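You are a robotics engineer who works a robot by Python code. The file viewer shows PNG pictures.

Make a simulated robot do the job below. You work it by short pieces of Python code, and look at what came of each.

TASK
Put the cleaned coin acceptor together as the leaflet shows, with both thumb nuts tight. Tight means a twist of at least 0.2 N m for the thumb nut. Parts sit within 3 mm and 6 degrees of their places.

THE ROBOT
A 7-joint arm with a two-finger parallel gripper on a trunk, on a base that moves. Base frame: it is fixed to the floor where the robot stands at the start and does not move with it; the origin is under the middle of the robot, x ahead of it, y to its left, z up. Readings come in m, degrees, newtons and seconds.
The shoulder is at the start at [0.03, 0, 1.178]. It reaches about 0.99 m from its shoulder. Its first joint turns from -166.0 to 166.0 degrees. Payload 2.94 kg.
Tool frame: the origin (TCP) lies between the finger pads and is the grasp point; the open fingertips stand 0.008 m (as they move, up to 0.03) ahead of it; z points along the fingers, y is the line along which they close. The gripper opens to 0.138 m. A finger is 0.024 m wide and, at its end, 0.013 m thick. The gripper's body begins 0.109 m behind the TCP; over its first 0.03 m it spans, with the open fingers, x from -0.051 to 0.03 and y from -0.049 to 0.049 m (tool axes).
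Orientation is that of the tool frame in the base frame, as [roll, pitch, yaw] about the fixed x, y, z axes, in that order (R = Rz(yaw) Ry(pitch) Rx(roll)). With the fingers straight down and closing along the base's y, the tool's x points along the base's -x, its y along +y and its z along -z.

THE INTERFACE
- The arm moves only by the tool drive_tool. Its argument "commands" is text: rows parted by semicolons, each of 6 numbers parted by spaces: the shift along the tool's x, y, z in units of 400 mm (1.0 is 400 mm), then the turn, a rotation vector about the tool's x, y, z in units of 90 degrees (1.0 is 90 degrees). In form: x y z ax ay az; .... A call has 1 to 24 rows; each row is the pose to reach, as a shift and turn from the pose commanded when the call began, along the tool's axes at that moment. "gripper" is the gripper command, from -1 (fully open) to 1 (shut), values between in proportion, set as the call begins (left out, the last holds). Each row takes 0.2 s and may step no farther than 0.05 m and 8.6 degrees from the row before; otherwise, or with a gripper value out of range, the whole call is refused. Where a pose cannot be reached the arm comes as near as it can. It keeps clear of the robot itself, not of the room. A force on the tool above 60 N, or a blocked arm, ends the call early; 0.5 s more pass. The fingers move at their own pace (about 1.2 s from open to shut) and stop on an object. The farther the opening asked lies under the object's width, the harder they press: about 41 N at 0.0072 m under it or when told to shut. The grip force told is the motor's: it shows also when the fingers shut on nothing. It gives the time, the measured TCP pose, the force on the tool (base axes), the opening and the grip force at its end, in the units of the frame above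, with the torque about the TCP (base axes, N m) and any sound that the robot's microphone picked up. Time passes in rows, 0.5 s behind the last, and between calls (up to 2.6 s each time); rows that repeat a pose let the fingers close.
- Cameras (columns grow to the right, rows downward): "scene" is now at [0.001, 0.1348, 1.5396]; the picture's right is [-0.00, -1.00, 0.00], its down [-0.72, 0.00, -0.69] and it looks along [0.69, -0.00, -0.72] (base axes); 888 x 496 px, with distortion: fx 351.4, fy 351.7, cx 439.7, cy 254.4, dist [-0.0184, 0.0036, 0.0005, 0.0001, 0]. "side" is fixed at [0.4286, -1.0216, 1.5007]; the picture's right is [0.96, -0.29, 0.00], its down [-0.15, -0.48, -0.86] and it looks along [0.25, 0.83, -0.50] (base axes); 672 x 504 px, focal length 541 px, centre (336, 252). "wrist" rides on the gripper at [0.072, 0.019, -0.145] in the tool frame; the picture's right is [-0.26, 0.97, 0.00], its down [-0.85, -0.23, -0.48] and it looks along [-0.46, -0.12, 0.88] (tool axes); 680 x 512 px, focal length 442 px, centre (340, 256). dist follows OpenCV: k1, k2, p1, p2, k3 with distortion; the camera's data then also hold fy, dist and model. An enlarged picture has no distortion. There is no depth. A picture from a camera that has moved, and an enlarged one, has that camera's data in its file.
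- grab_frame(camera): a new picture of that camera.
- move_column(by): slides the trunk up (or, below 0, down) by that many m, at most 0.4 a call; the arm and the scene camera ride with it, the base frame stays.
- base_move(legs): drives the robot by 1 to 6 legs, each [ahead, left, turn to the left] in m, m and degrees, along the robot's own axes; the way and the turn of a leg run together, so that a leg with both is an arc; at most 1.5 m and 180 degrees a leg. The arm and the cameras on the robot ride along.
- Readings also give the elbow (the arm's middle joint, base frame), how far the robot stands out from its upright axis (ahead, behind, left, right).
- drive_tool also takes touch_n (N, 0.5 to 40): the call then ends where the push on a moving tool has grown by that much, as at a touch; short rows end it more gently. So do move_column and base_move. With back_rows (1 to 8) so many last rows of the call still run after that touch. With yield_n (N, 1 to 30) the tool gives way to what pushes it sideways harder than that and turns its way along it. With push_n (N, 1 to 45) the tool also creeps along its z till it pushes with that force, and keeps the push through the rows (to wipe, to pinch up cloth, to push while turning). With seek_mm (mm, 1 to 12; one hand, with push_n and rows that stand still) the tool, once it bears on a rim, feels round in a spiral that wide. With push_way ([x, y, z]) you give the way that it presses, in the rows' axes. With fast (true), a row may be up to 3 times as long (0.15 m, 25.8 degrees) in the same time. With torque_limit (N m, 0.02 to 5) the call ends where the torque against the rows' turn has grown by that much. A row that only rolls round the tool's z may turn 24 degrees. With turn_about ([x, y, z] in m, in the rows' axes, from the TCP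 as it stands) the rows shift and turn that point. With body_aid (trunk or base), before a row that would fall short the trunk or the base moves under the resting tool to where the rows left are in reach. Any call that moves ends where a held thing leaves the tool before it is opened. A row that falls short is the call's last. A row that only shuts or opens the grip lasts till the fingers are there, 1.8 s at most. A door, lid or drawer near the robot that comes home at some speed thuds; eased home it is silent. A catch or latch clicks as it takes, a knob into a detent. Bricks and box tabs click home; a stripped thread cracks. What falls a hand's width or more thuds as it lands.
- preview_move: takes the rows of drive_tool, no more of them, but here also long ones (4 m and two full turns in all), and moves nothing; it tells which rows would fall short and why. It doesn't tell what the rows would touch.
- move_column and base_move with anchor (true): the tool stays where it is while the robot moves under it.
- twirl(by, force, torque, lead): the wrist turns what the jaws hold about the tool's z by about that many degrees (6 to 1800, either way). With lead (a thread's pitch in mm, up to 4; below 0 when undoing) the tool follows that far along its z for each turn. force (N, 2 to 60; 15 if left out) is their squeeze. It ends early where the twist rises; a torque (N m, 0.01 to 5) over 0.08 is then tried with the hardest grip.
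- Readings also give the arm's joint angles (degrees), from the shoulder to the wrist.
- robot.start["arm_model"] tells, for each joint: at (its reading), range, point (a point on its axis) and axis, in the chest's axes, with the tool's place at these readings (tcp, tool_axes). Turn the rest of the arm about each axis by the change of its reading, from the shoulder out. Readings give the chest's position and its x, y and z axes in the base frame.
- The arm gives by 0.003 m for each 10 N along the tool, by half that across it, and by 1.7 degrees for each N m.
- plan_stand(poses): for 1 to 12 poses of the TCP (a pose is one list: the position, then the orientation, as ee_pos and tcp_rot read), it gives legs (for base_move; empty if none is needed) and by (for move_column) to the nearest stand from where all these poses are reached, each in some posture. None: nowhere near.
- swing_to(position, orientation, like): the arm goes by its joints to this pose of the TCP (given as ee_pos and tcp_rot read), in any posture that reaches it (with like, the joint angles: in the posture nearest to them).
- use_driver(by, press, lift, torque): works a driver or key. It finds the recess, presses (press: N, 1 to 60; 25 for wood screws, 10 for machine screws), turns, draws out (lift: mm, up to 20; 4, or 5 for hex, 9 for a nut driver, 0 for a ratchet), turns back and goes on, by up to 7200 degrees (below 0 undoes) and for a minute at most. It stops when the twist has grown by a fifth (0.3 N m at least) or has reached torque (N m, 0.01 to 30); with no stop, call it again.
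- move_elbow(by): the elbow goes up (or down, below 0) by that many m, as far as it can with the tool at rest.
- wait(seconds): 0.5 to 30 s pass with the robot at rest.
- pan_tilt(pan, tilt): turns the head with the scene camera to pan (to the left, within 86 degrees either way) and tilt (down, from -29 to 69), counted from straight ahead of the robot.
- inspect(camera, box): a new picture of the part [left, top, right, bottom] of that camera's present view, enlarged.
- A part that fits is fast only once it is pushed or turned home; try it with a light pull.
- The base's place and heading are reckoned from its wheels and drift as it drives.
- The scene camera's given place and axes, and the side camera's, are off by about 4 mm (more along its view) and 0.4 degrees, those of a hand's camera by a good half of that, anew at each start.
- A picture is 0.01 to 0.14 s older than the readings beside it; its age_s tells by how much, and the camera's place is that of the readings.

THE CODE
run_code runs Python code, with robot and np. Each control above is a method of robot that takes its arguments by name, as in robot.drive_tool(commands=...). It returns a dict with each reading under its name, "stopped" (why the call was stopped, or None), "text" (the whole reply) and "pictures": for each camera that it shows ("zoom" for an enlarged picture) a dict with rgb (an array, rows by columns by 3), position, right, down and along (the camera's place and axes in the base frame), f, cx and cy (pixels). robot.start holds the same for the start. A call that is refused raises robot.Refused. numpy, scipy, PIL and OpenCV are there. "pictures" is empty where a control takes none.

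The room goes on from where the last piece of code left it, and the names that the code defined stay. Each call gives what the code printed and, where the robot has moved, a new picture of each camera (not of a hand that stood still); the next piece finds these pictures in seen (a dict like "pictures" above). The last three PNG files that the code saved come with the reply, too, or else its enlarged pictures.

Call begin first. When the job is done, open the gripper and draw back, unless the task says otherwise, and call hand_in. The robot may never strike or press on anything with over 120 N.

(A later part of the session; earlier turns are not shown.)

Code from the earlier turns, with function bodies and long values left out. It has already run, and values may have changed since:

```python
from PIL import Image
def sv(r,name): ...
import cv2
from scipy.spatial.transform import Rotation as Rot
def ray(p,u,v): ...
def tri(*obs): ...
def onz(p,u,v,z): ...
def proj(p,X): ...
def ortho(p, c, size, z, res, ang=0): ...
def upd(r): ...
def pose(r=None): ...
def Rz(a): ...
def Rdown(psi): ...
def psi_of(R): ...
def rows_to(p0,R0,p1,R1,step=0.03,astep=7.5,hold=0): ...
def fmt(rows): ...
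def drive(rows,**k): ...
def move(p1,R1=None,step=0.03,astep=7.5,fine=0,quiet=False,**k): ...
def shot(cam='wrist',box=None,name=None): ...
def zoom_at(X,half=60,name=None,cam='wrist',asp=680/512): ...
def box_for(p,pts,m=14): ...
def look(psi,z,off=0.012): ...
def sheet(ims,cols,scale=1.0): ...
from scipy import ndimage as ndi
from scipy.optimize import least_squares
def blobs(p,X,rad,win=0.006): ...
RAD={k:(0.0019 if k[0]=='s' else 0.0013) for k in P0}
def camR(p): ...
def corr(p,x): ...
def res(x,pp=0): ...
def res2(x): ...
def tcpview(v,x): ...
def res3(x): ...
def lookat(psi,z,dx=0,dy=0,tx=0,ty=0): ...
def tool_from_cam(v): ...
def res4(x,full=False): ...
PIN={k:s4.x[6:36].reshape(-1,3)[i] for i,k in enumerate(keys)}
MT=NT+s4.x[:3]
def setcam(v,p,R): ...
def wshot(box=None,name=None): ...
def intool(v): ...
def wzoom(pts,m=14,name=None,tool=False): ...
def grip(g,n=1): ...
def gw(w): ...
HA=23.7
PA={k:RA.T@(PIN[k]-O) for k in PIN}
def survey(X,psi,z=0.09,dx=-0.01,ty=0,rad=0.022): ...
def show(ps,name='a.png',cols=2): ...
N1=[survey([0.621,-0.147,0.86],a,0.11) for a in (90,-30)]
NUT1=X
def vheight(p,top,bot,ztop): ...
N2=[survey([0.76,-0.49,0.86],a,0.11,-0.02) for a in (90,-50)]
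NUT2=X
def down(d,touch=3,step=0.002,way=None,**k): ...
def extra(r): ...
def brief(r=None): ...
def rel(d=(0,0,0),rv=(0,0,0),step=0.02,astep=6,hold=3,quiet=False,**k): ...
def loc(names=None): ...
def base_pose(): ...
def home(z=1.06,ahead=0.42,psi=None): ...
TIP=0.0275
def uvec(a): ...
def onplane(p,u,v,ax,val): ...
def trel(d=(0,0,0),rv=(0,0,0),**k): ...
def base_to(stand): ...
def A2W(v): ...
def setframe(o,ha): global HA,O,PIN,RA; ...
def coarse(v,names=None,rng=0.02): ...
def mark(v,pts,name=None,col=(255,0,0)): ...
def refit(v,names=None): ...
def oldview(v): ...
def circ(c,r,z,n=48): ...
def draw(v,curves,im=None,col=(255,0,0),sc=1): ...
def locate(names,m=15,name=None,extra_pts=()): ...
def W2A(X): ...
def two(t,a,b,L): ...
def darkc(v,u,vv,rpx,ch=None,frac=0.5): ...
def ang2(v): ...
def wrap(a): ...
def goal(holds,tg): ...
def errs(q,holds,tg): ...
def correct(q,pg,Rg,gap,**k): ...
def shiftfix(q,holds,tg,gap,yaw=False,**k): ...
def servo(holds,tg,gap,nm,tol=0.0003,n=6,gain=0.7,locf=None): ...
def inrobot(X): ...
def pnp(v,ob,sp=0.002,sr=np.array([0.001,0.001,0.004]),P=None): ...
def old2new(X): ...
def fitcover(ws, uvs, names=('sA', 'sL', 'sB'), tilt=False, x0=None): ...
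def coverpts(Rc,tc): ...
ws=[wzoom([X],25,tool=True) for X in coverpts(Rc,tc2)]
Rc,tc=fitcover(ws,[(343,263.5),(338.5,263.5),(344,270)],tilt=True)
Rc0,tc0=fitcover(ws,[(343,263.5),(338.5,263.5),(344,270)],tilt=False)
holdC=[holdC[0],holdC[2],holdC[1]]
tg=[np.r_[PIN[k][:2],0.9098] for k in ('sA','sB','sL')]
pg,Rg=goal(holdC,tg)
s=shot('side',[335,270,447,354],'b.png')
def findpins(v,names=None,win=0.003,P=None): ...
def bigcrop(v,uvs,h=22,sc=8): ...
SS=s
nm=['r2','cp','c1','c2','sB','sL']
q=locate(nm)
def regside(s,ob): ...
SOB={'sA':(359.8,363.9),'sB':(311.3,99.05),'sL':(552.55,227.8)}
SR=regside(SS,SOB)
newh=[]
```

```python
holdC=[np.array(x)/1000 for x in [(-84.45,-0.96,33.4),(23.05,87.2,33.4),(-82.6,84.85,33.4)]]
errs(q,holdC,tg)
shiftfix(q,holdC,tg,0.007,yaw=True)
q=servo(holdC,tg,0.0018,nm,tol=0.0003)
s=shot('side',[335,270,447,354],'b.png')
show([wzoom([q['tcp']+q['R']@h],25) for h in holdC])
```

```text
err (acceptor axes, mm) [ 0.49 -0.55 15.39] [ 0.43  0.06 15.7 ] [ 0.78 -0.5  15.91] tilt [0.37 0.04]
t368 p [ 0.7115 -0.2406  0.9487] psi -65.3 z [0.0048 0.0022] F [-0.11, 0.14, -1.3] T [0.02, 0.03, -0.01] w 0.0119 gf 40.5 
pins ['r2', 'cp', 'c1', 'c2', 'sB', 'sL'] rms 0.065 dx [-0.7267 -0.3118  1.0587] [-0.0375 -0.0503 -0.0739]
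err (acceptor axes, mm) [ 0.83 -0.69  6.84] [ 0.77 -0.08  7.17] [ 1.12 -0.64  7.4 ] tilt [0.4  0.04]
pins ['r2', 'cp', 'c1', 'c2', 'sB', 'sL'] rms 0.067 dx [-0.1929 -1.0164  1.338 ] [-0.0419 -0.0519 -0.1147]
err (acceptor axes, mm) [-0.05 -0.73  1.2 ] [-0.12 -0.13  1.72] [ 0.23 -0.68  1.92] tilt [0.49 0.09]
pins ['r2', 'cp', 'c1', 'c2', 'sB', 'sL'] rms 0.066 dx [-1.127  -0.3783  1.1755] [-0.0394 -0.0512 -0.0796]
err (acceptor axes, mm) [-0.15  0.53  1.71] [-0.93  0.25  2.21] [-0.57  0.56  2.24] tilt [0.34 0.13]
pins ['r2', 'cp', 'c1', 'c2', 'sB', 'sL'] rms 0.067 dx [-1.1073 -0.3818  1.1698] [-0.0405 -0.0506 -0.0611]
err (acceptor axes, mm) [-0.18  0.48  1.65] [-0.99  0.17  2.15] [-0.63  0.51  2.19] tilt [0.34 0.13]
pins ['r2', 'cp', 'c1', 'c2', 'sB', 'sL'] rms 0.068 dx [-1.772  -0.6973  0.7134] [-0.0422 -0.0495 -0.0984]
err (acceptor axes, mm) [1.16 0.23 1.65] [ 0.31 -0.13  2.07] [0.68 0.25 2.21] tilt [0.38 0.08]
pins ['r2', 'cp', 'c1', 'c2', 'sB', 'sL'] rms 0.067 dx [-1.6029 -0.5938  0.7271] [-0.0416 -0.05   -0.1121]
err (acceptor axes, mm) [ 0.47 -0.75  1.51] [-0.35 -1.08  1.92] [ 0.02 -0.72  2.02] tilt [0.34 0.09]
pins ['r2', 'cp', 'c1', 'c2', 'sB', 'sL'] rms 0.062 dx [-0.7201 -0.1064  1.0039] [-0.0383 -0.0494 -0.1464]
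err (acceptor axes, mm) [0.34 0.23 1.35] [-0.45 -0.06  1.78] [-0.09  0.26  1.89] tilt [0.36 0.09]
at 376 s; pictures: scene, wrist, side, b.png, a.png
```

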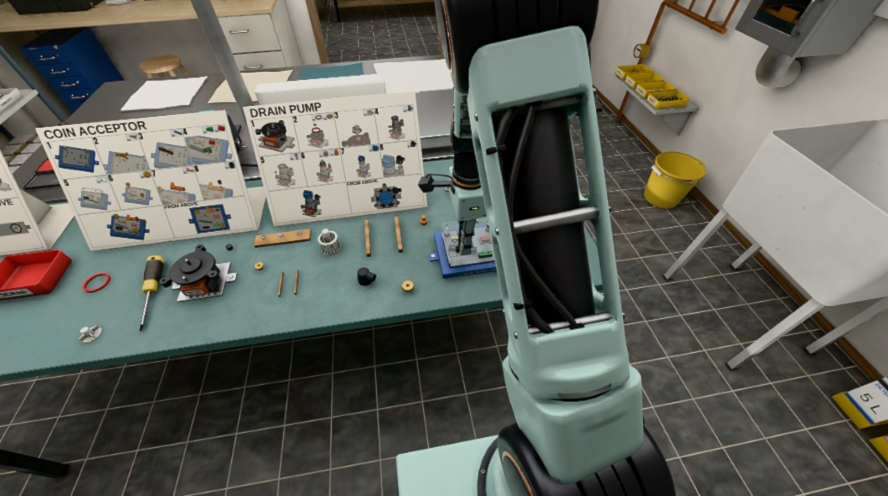

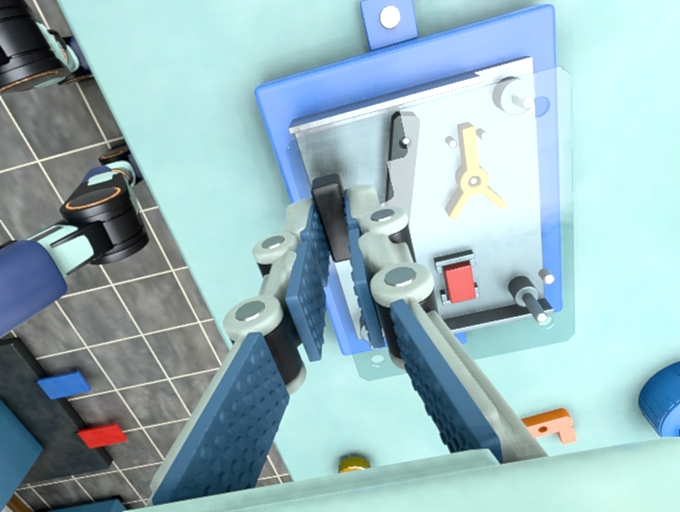

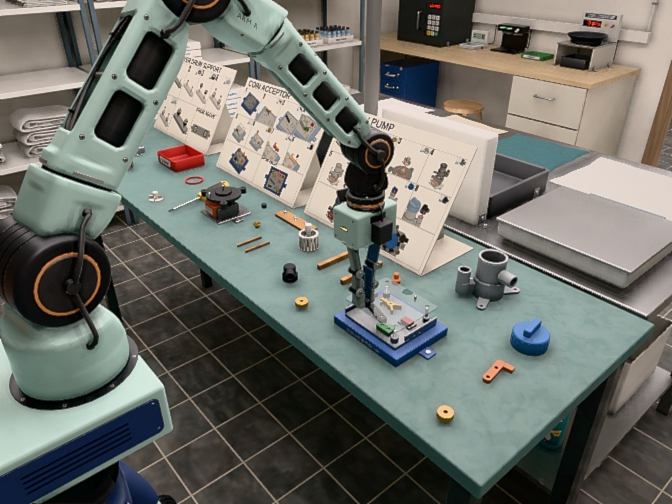

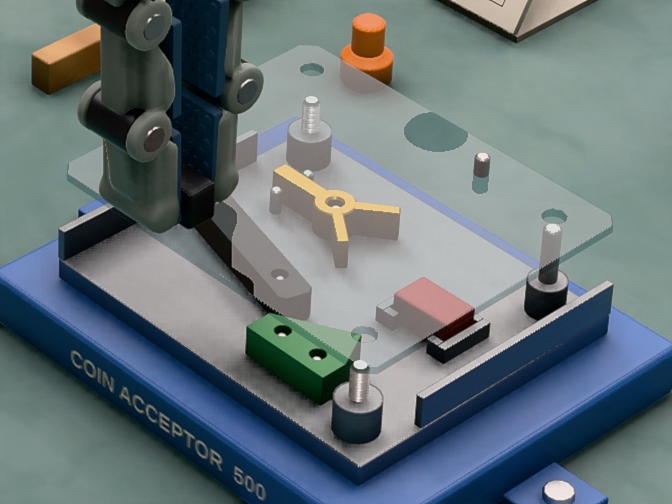

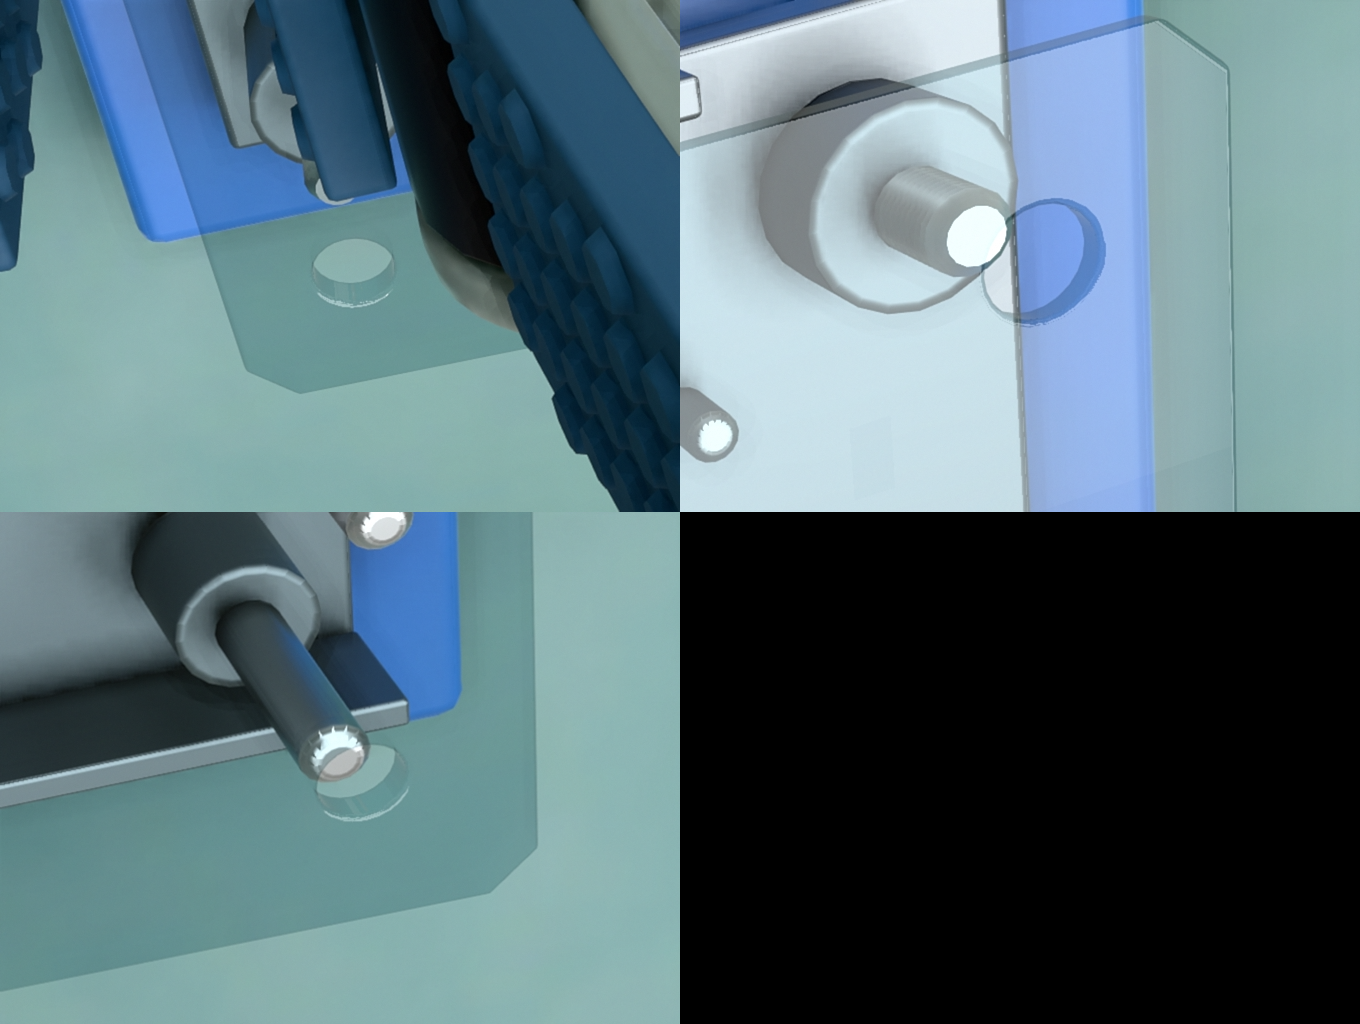

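```python
r=down(0.007,2.5,0.0006)
q=locate(nm); errs(q,holdC,tg)
s=shot('side',[335,270,447,354],'b.png')
show([wzoom([q['tcp']+q['R']@h],25) for h in holdC])
```

```text
t378 p [ 0.7104 -0.2396  0.9366] psi -64.7 z [0.0047 0.0022] F [-0.1, -0.3, 0.0] T [0.03, 0.02, -0.02] w 0.0119 gf 41.1 
pins ['r2', 'cp', 'c1', 'c2', 'sB', 'sL'] rms 0.064 dx [-0.4118 -0.595   1.1397] [-0.0451 -0.054  -0.0928]
err (acceptor axes, mm) [ 0.38  0.26 -5.23] [-0.49 -0.12 -4.91] [-0.12  0.29 -4.74] tilt [0.34 0.05]
at 378 s; pictures: scene, wrist, side, b.png, a.png
```

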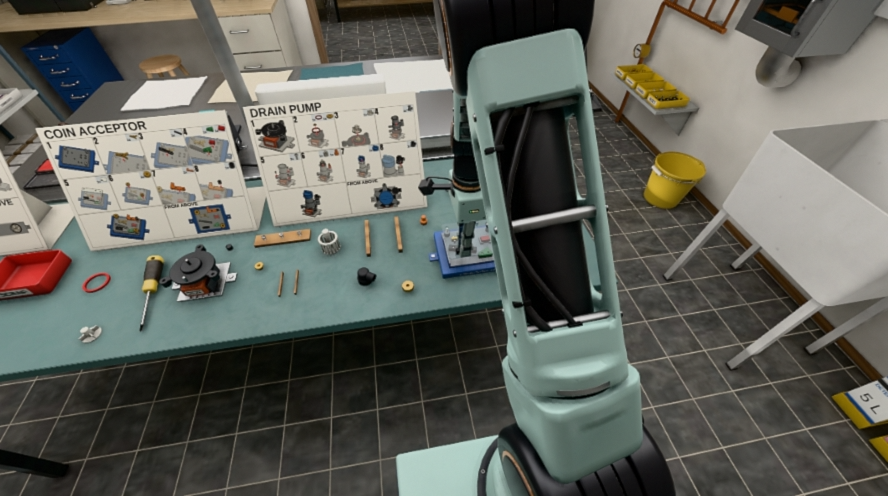

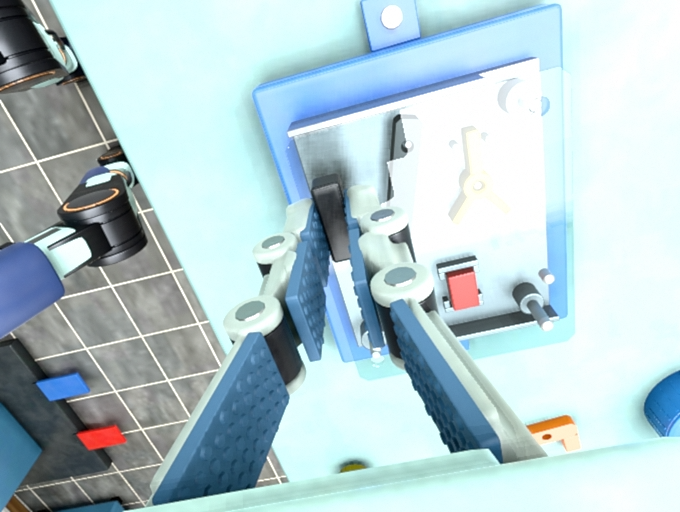

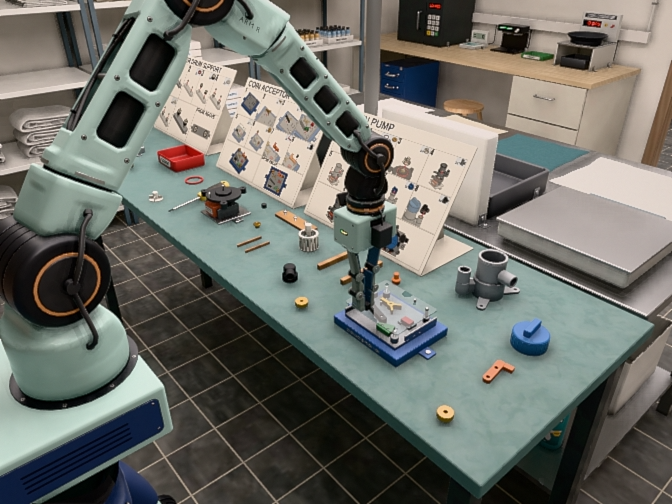

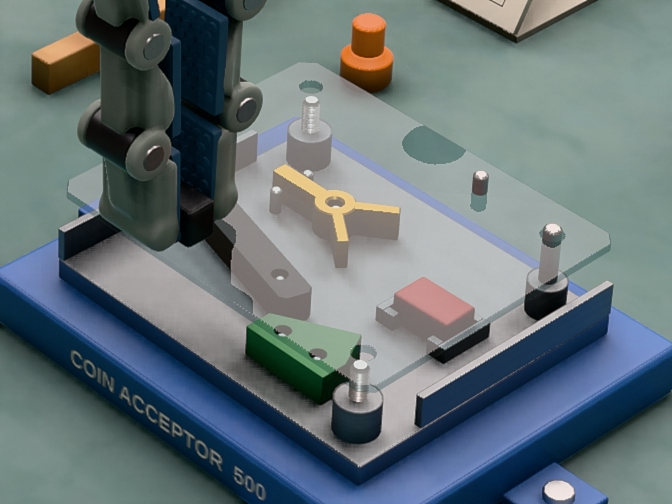

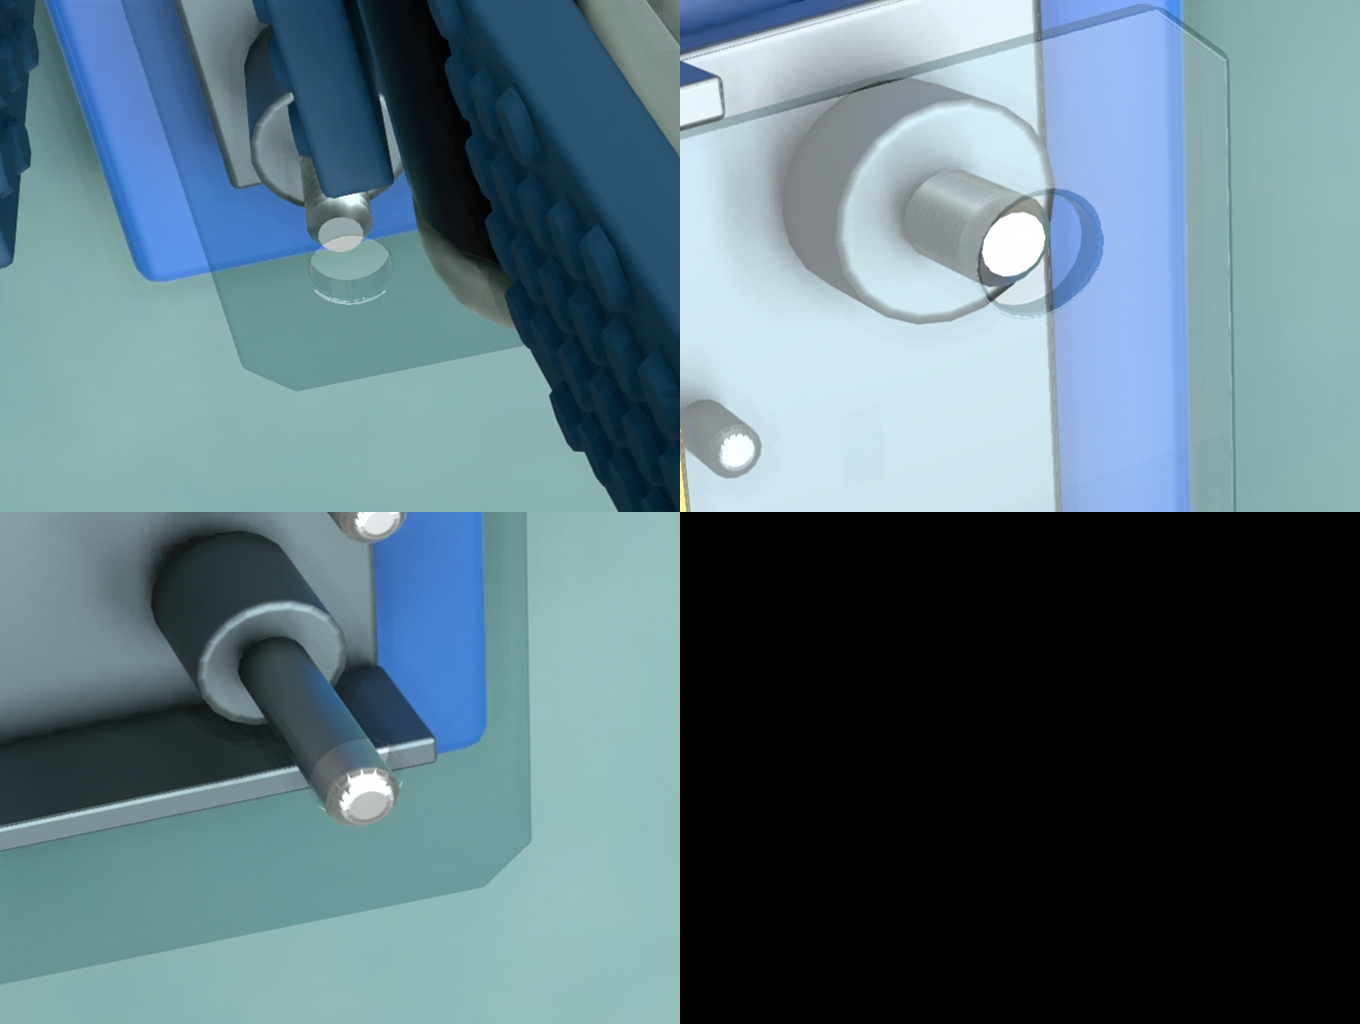

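```python
r=down(0.016,3,0.0007)
q=locate(nm); errs(q,holdC,tg)
s=shot('side',[335,270,447,354],'b.png')
show([wzoom([q['tcp']+q['R']@h],25) for h in holdC])
```

```text
>> stopped in row 22: the force on the tool changed by as much as was asked; the commanded pose now lies on the row's line, as far along as the tool got
t383 p [ 0.7114 -0.2395  0.923 ] psi -64.6 z [ 0.0062 -0.0009] F [0.2, 0.1, 0.2] T [-0.11, -0.05, -0.02] w 0.0119 gf 41.0 STOP
pins ['r2', 'cp', 'c1', 'c2', 'sB', 'sL'] rms 0.066 dx [-0.9388 -0.8193  1.2798] [-0.0516 -0.06   -0.1447]
err (acceptor axes, mm) [  0.46   0.4  -18.78] [ -0.36   0.07 -18.67] [  0.     0.43 -18.3 ] tilt [ 0.38 -0.05]
at 383 s; pictures: scene, wrist, side, b.png, a.png
```

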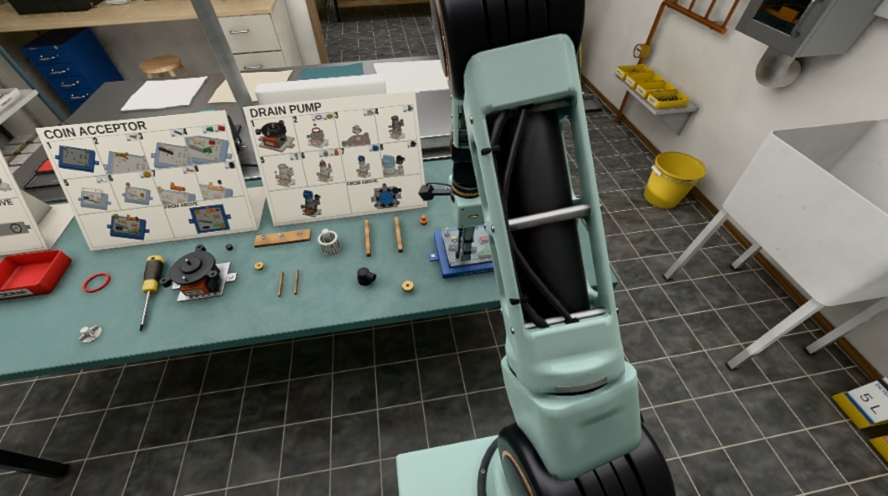

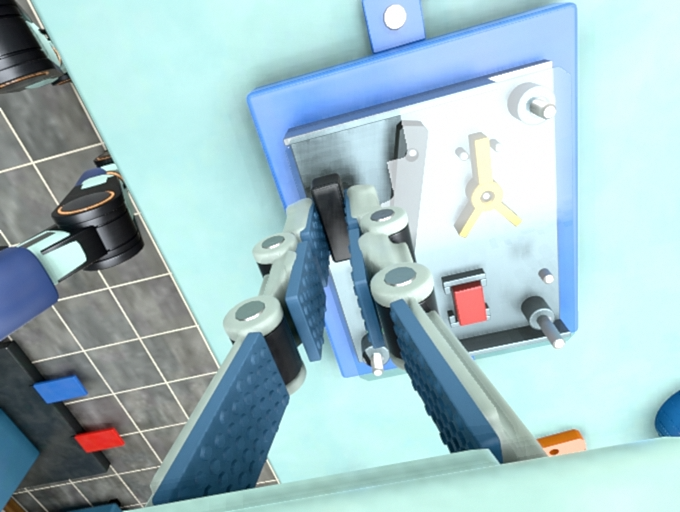

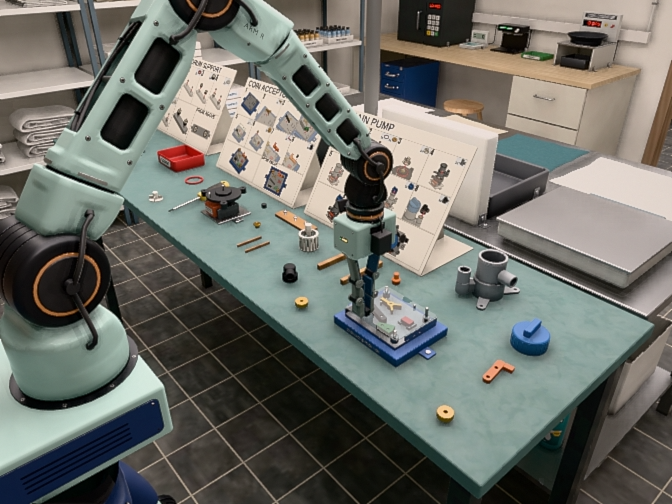

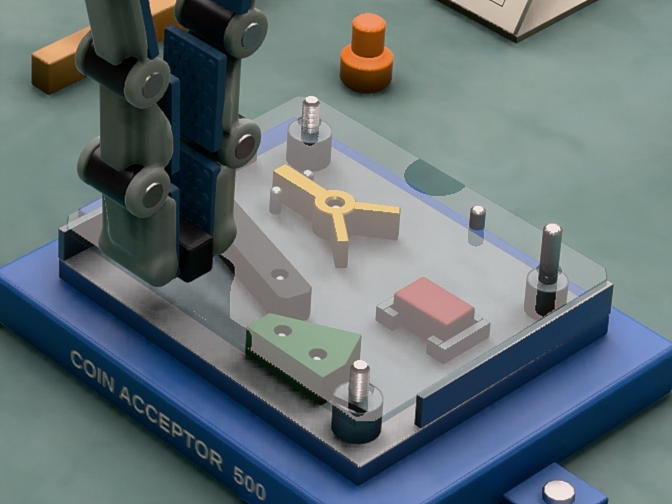

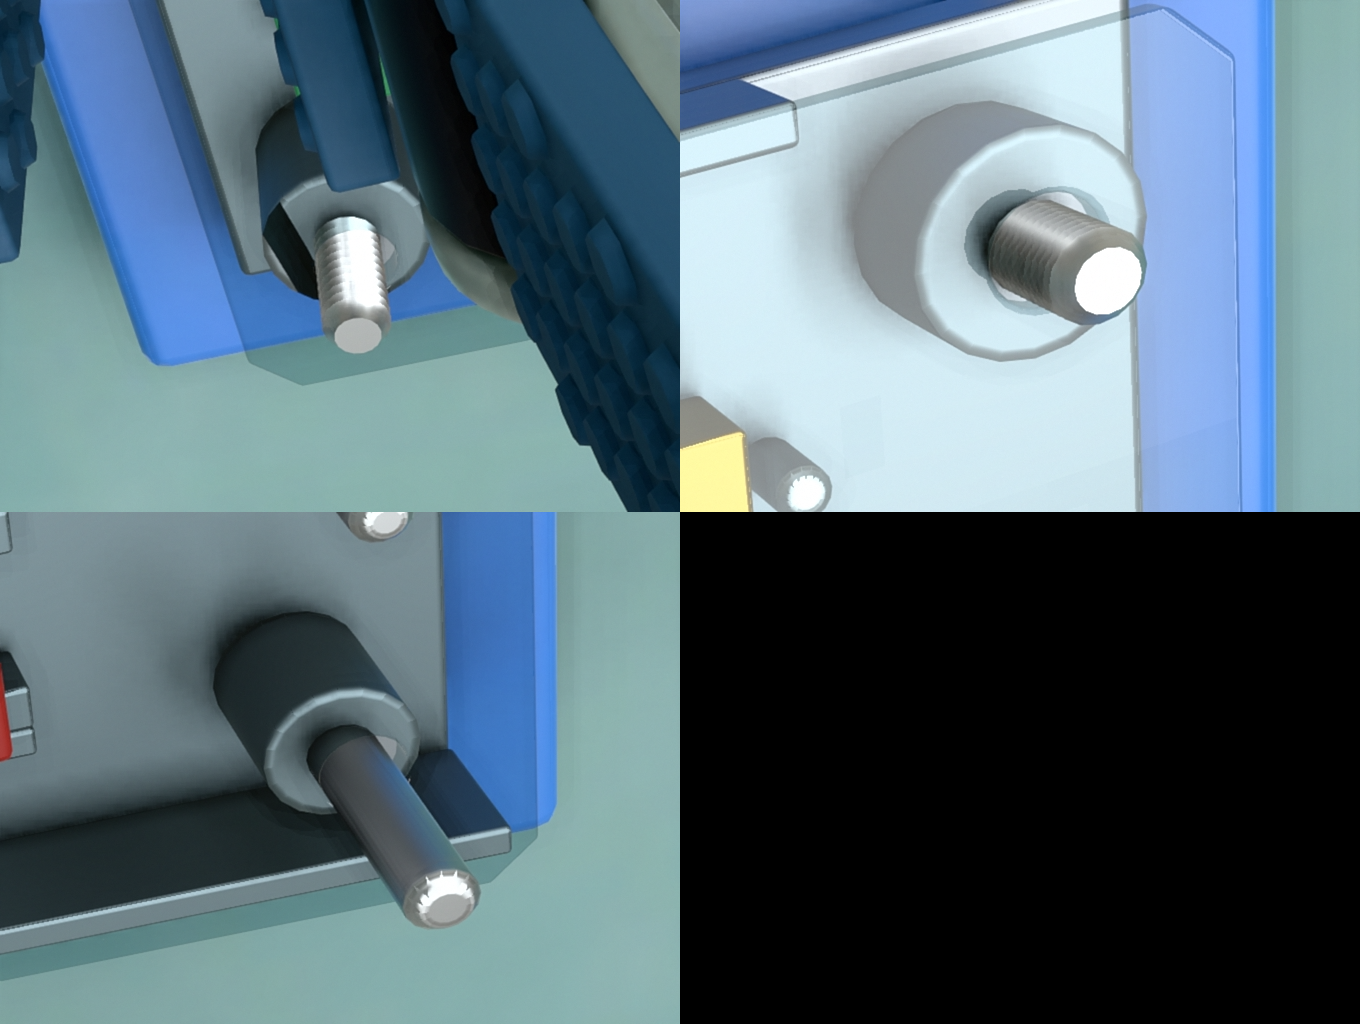

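```python
r=grip(gw(0.02),4); brief(r)
rel([0,0,0.03],step=0.004)
grip(gw(0.04),2)
rel([0,0,0.03])
n2=old2new(NUT2); print(n2)
move([n2[0],n2[1],0.98],HA-20); move([n2[0],n2[1],0.905],HA-20,step=0.015); rel()
w=wzoom([[0.018,0,0.04],[-0.018,0,0.04],[0,0.022,0.03],[0,-0.022,0.03]],5,'a.png',tool=True); print(w['tcp'])
s=shot('side',[335,270,447,354],'b.png')
```

```text
t385 p [ 0.7114 -0.2395  0.923 ] psi -64.8 z [0.0025 0.007 ] F [0.06, -0.05, 0.17] T [0.01, -0.02, 0.01] w 0.02 gf 0.2 
t387 p [ 0.7111 -0.2409  0.9525] psi -64.8 z [0.0025 0.007 ] F [0.1, -0.01, -0.14] T [-0.02, 0.03, 0.02] w 0.02 gf 0.3 
t389 p [ 0.7118 -0.2397  0.9827] psi -64.8 z [0.0025 0.007 ] F [0.01, -0.08, 0.09] T [-0.01, -0.03, -0.02] w 0.04 gf 0.1 
[ 0.7683 -0.4816  0.8651]
t392 p [ 0.7677 -0.4811  0.9818] psi 4.6 z [-0.0016 -0.0019] F [-0.4, -0.8, -0.5] T [-0.03, 0.02, 0.0] w 0.04 gf 0.1 
t394 p [ 0.7685 -0.483   0.9046] psi 4.5 z [-0.0015 -0.0036] F [0.1, -0.4, 0.0] T [-0.01, 0.06, 0.0] w 0.04 gf 0.0 
t394 p [ 0.7685 -0.4829  0.9044] psi 4.5 z [-0.0015 -0.0036] F [-0.11, -0.15, -0.04] T [0.01, 0.01, -0.01] w 0.04 gf 0.0 
[ 0.7681 -0.4827  0.9043]
at 394 s; pictures: scene, wrist, side, a.png, b.png
```

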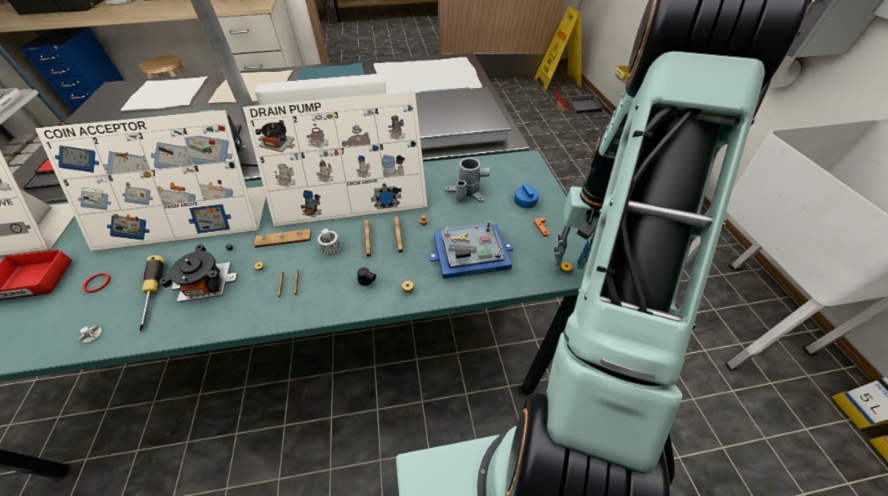

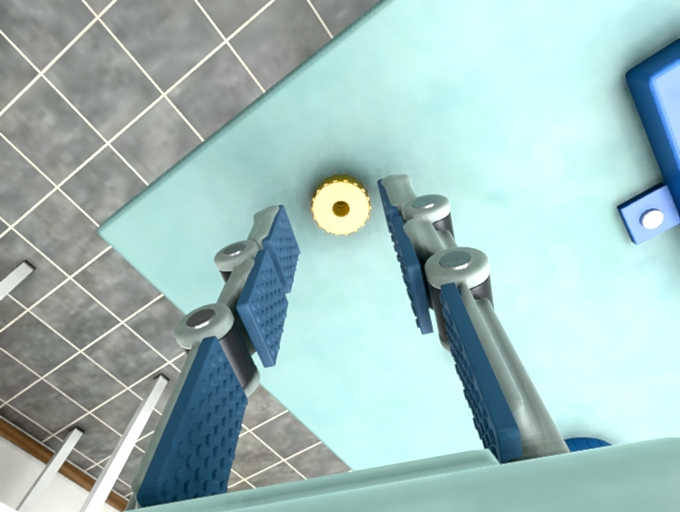

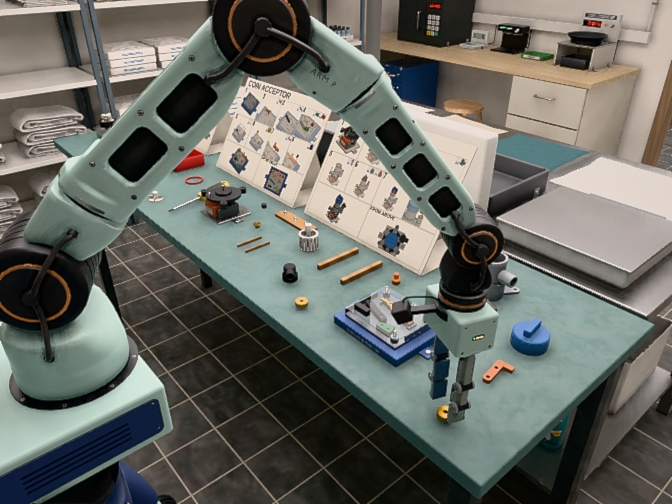

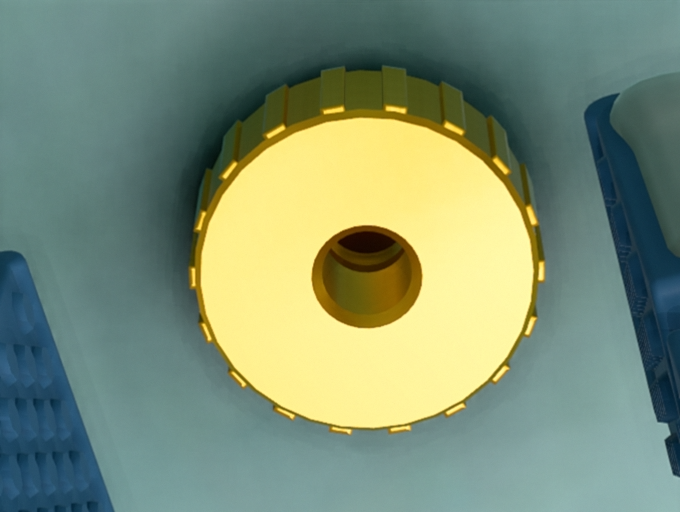

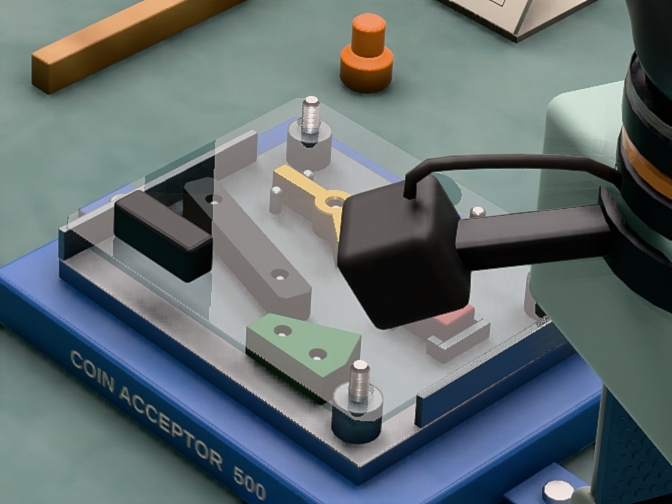

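```python
def rimfit(v,u,vv,rpx,z,sign=1,lo=0.75,hi=1.25,ch=None):
    # edge points (dark inside -> bright outside for sign=1), circle fitted on the plane z (in v's frame)
    g=v['rgb'].astype(float); g=g.mean(2) if ch is None else g[...,ch]; pts=[]
    for a in np.linspace(0,2*np.pi,90,endpoint=False):
        rr=np.linspace(lo*rpx,hi*rpx,int((hi-lo)*rpx*4)); pr=ndi.map_coordinates(g,[vv+rr*np.sin(a),u+rr*np.cos(a)],order=1)
        d=sign*ndi.gaussian_filter1d(pr,4,order=1,mode='nearest'); j=d.argmax(); pts.append((u+rr[j]*np.cos(a),vv+rr[j]*np.sin(a)))
    P=np.array([onplane(v,*p,2,z)[:2] for p in pts]); c=P.mean(0)
    so=least_squares(lambda x:(np.linalg.norm(P-x[:2],axis=1)-x[2])/0.00005,[*c,np.linalg.norm(P-c,axis=1).mean()],loss='cauchy',x_scale=0.001)
    return np.r_[so.x[:2],z],so.x[2],np.median(np.abs(so.fun))*0.05
print(rimfit(N2[0],311,292,41,NUT2[2]),rimfit(N2[1],378.5,297,41,NUT2[2]),rimfit(N1[0],389,370,41,NUT1[2]))
t=intool(w); zt_=w['tcp'][2]-0.8652
c,rr,e=rimfit(t,367.5,276.5,53,zt_); print(c,rr,e)
trel([c[0],c[1]-0.0003,0.006])
trel([0,0,zt_+0.0105-TIP-0.006],step=0.002,touch_n=4)
w=wzoom([[0.018,0,0.02],[-0.018,0,0.02],[0,0.018,0.02],[0,-0.018,0.02]],5,'a.png',tool=True); print(w['tcp'],proj(intool(w),[0,0,0.017]))
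```

```text
(array([ 0.7633, -0.4899,  0.8651]), np.float64(0.004112205449464364), np.float64(0.009692055047506433)) (array([ 0.7636, -0.49  ,  0.8651]), np.float64(0.004124130071164982), np.float64(0.007932908000894082)) (array([ 0.6185, -0.1372,  0.8654]), np.float64(0.004111842557368813), np.float64(0.009816160847322605))
[-0.001   0.0017  0.0391] 0.00412912399271492 0.00781482196384126
t395 p [ 0.7701 -0.4803  0.8976] psi 4.5 z [-0.0015 -0.0036] F [-0.04, -0.11, 0.01] T [0.02, 0.02, 0.0] w 0.04 gf 0.0 
t398 p [ 0.769  -0.4813  0.8811] psi 4.5 z [-0.0015 -0.0036] F [-0.15, -0.09, -0.2] T [0.0, -0.01, -0.01] w 0.04 gf 0.0 
[ 0.7688 -0.4808  0.8813] [339.5848 287.5309]
at 398 s; pictures: scene, wrist, side, a.png
```

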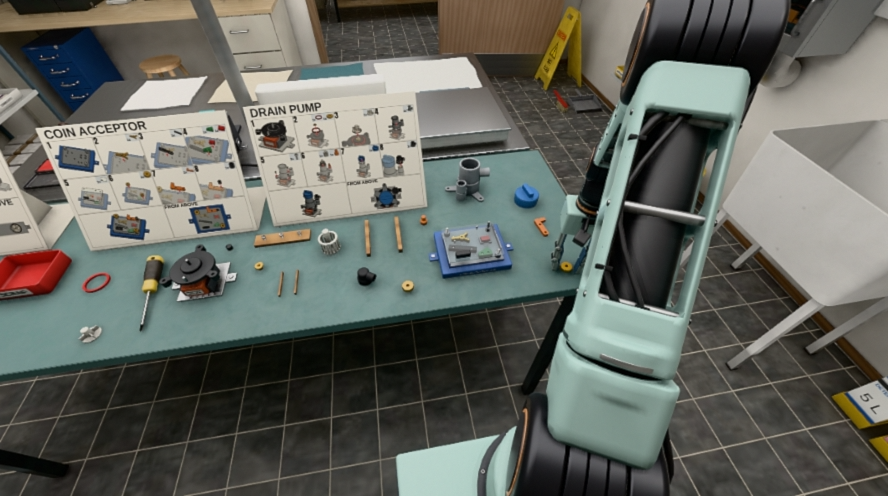

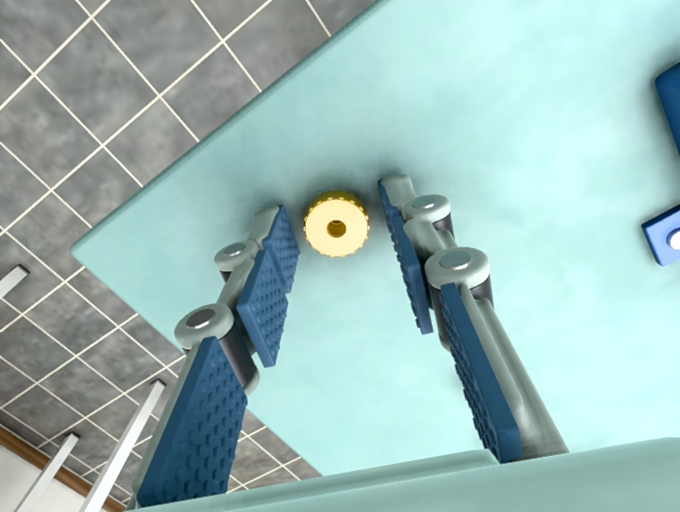

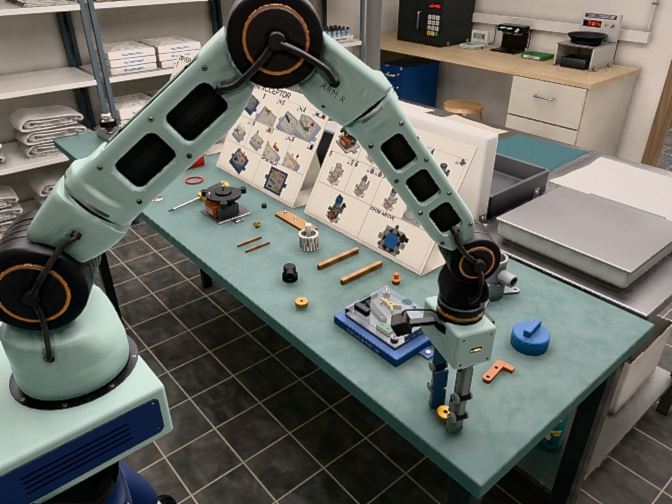

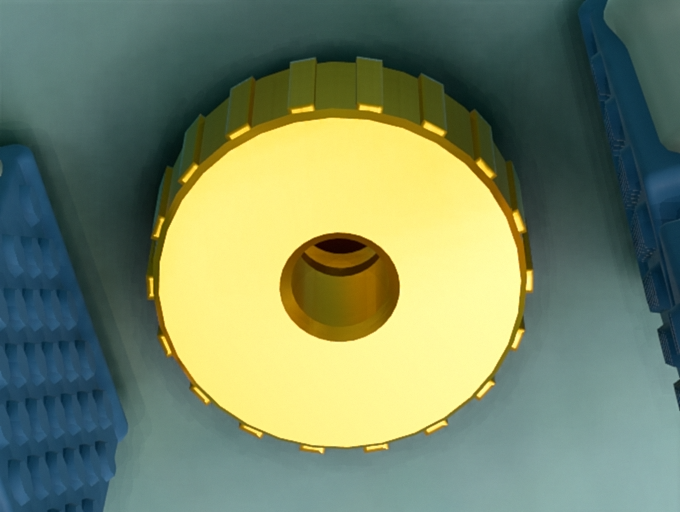

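```python
r=grip(gw(0.022),3); brief(r)
r=grip(1,3); brief(r)
zn=wshot()['tcp'][2]-0.8652
rel([0,0,0.02],step=0.004)
w=wzoom([[0.018,0,0.02],[-0.018,0,0.02],[0,0.018,0.02],[0,-0.018,0.02]],5,'c.png',tool=True); t=intool(w)
u=proj(t,[0,0,0.017]); c,rr,e=rimfit(t,u[0],u[1],57,0.0165); print(zn,c,rr,e,'z by size',MT[2]+(0.0165-MT[2])*0.00412/rr)
holdN=[c+[0,0,0.0148]]; tg=[PIN['sA']]
Rg=Rdown(HA+30); pg=tg[0]-Rg@holdN[0]
p,R=pose(); move([p[0],p[1],0.975],R)
move([pg[0],pg[1],0.975],Rg); move(pg+[0,0,0.015],Rg,step=0.01); rel()
nm=['r1','r2','cp','c1','c2','sB','sL','g1','g2']
q=locate(nm,name='a.png'); errs(q,holdN,tg)
s=shot('side',[335,270,447,354],'b.png')
```

```text
t399 p [ 0.769  -0.4813  0.881 ] psi 4.5 z [-0.0015 -0.0036] F [-0.19, -0.26, -0.13] T [-0.02, 0.0, 0.02] w 0.0243 gf 7.7 
t400 p [ 0.769  -0.4813  0.8812] psi 4.5 z [-0.0015 -0.0036] F [0.04, -0.04, 0.23] T [0.0, -0.01, 0.0] w 0.024 gf 37.9 
t402 p [ 0.7694 -0.48    0.9016] psi 4.5 z [-0.0015 -0.0036] F [-0.14, -0.11, -0.44] T [-0.04, 0.02, -0.02] w 0.024 gf 38.4 
0.0162202347749002 [0.0003 0.0002 0.0165] 0.00411573772713834 0.00911003186755948 z by size 0.016667802322218733
t403 p [ 0.7694 -0.4808  0.9736] psi 4.4 z [-0.0033 -0.002 ] F [-0.5, 0.4, 0.1] T [-0.03, 0.01, 0.01] w 0.024 gf 37.6 
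t405 p [ 0.7441 -0.3172  0.976 ] psi 55.1 z [0.0069 0.0037] F [-1.0, 0.3, -0.3] T [-0.02, 0.01, -0.01] w 0.024 gf 37.9 
t406 p [ 0.7465 -0.3171  0.9487] psi 54.4 z [-0.0016 -0.0053] F [0.5, 0.0, 0.5] T [0.01, 0.02, 0.01] w 0.024 gf 38.5 
t407 p [ 0.7463 -0.3168  0.949 ] psi 54.4 z [-0.0006 -0.0039] F [0.01, 0.04, -0.47] T [-0.02, -0.02, 0.02] w 0.024 gf 38.1 
pins ['r2', 'sL'] rms 0.005 dx [-1.0832 -2.0994  1.7046] [ 0.0139  0.0107 -0.295 ]
err (acceptor axes, mm) [ 1.5  -1.99 17.29] tilt [-0.08 -0.26]
at 407 s; pictures: scene, wrist, side, c.png, a.png, b.png
```

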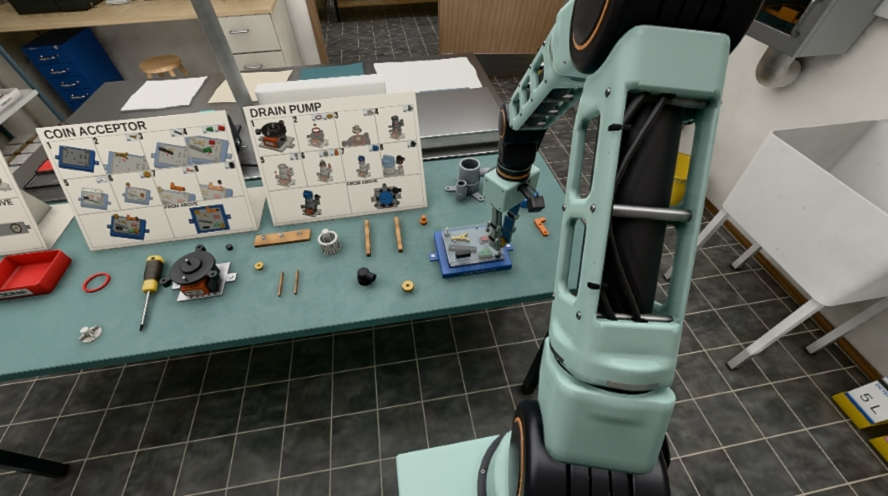

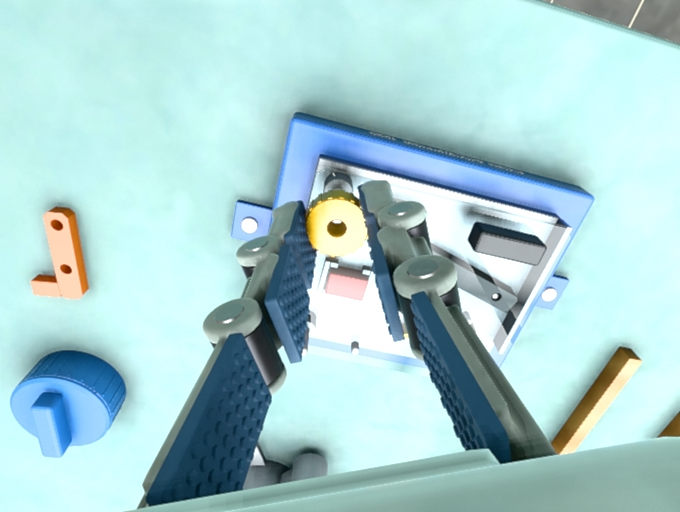

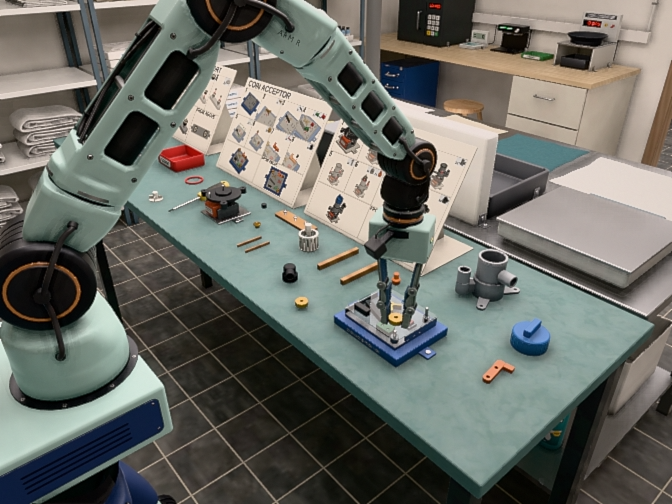

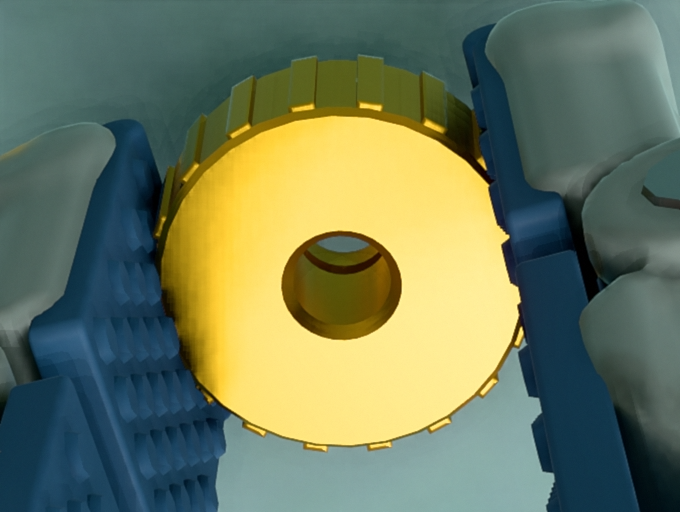

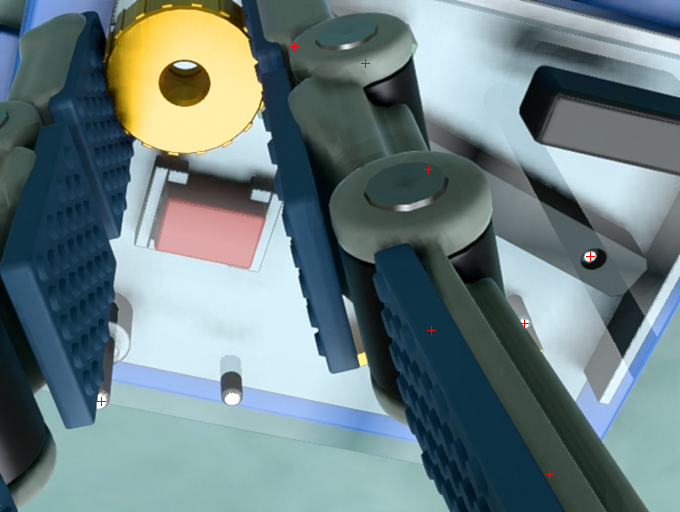

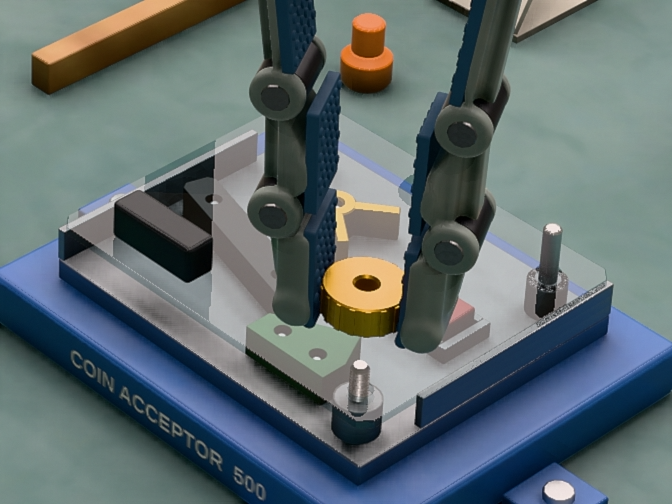

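```python
Rg=Rdown(HA-80); pg=tg[0]-Rg@holdN[0]
move(pg+[0,0,0.015],Rg); rel()
nm=['r1','cp','sL','g1','g2']
q=locate(nm,name='a.png'); errs(q,holdN,tg)
s=shot('side',[335,270,447,354],'b.png')
```

```text
t410 p [ 0.7463 -0.3185  0.9482] psi -55.3 z [-0.0024  0.0004] F [-0.8, -0.4, -0.7] T [0.01, -0.03, 0.01] w 0.024 gf 38.8 
t411 p [ 0.7463 -0.3182  0.9484] psi -55.3 z [-0.0014 -0.001 ] F [0.23, 0.03, -0.5] T [-0.03, 0.0, -0.01] w 0.024 gf 38.1 
pins ['r1', 'cp', 'sL'] rms 0.007 dx [-1.1559  0.0074  0.7734] [-0.0009 -0.0007  0.007 ]
err (acceptor axes, mm) [-0.29 -1.14 15.93] tilt [-0.15 -0.01]
at 411 s; pictures: scene, wrist, side, a.png, b.png
```

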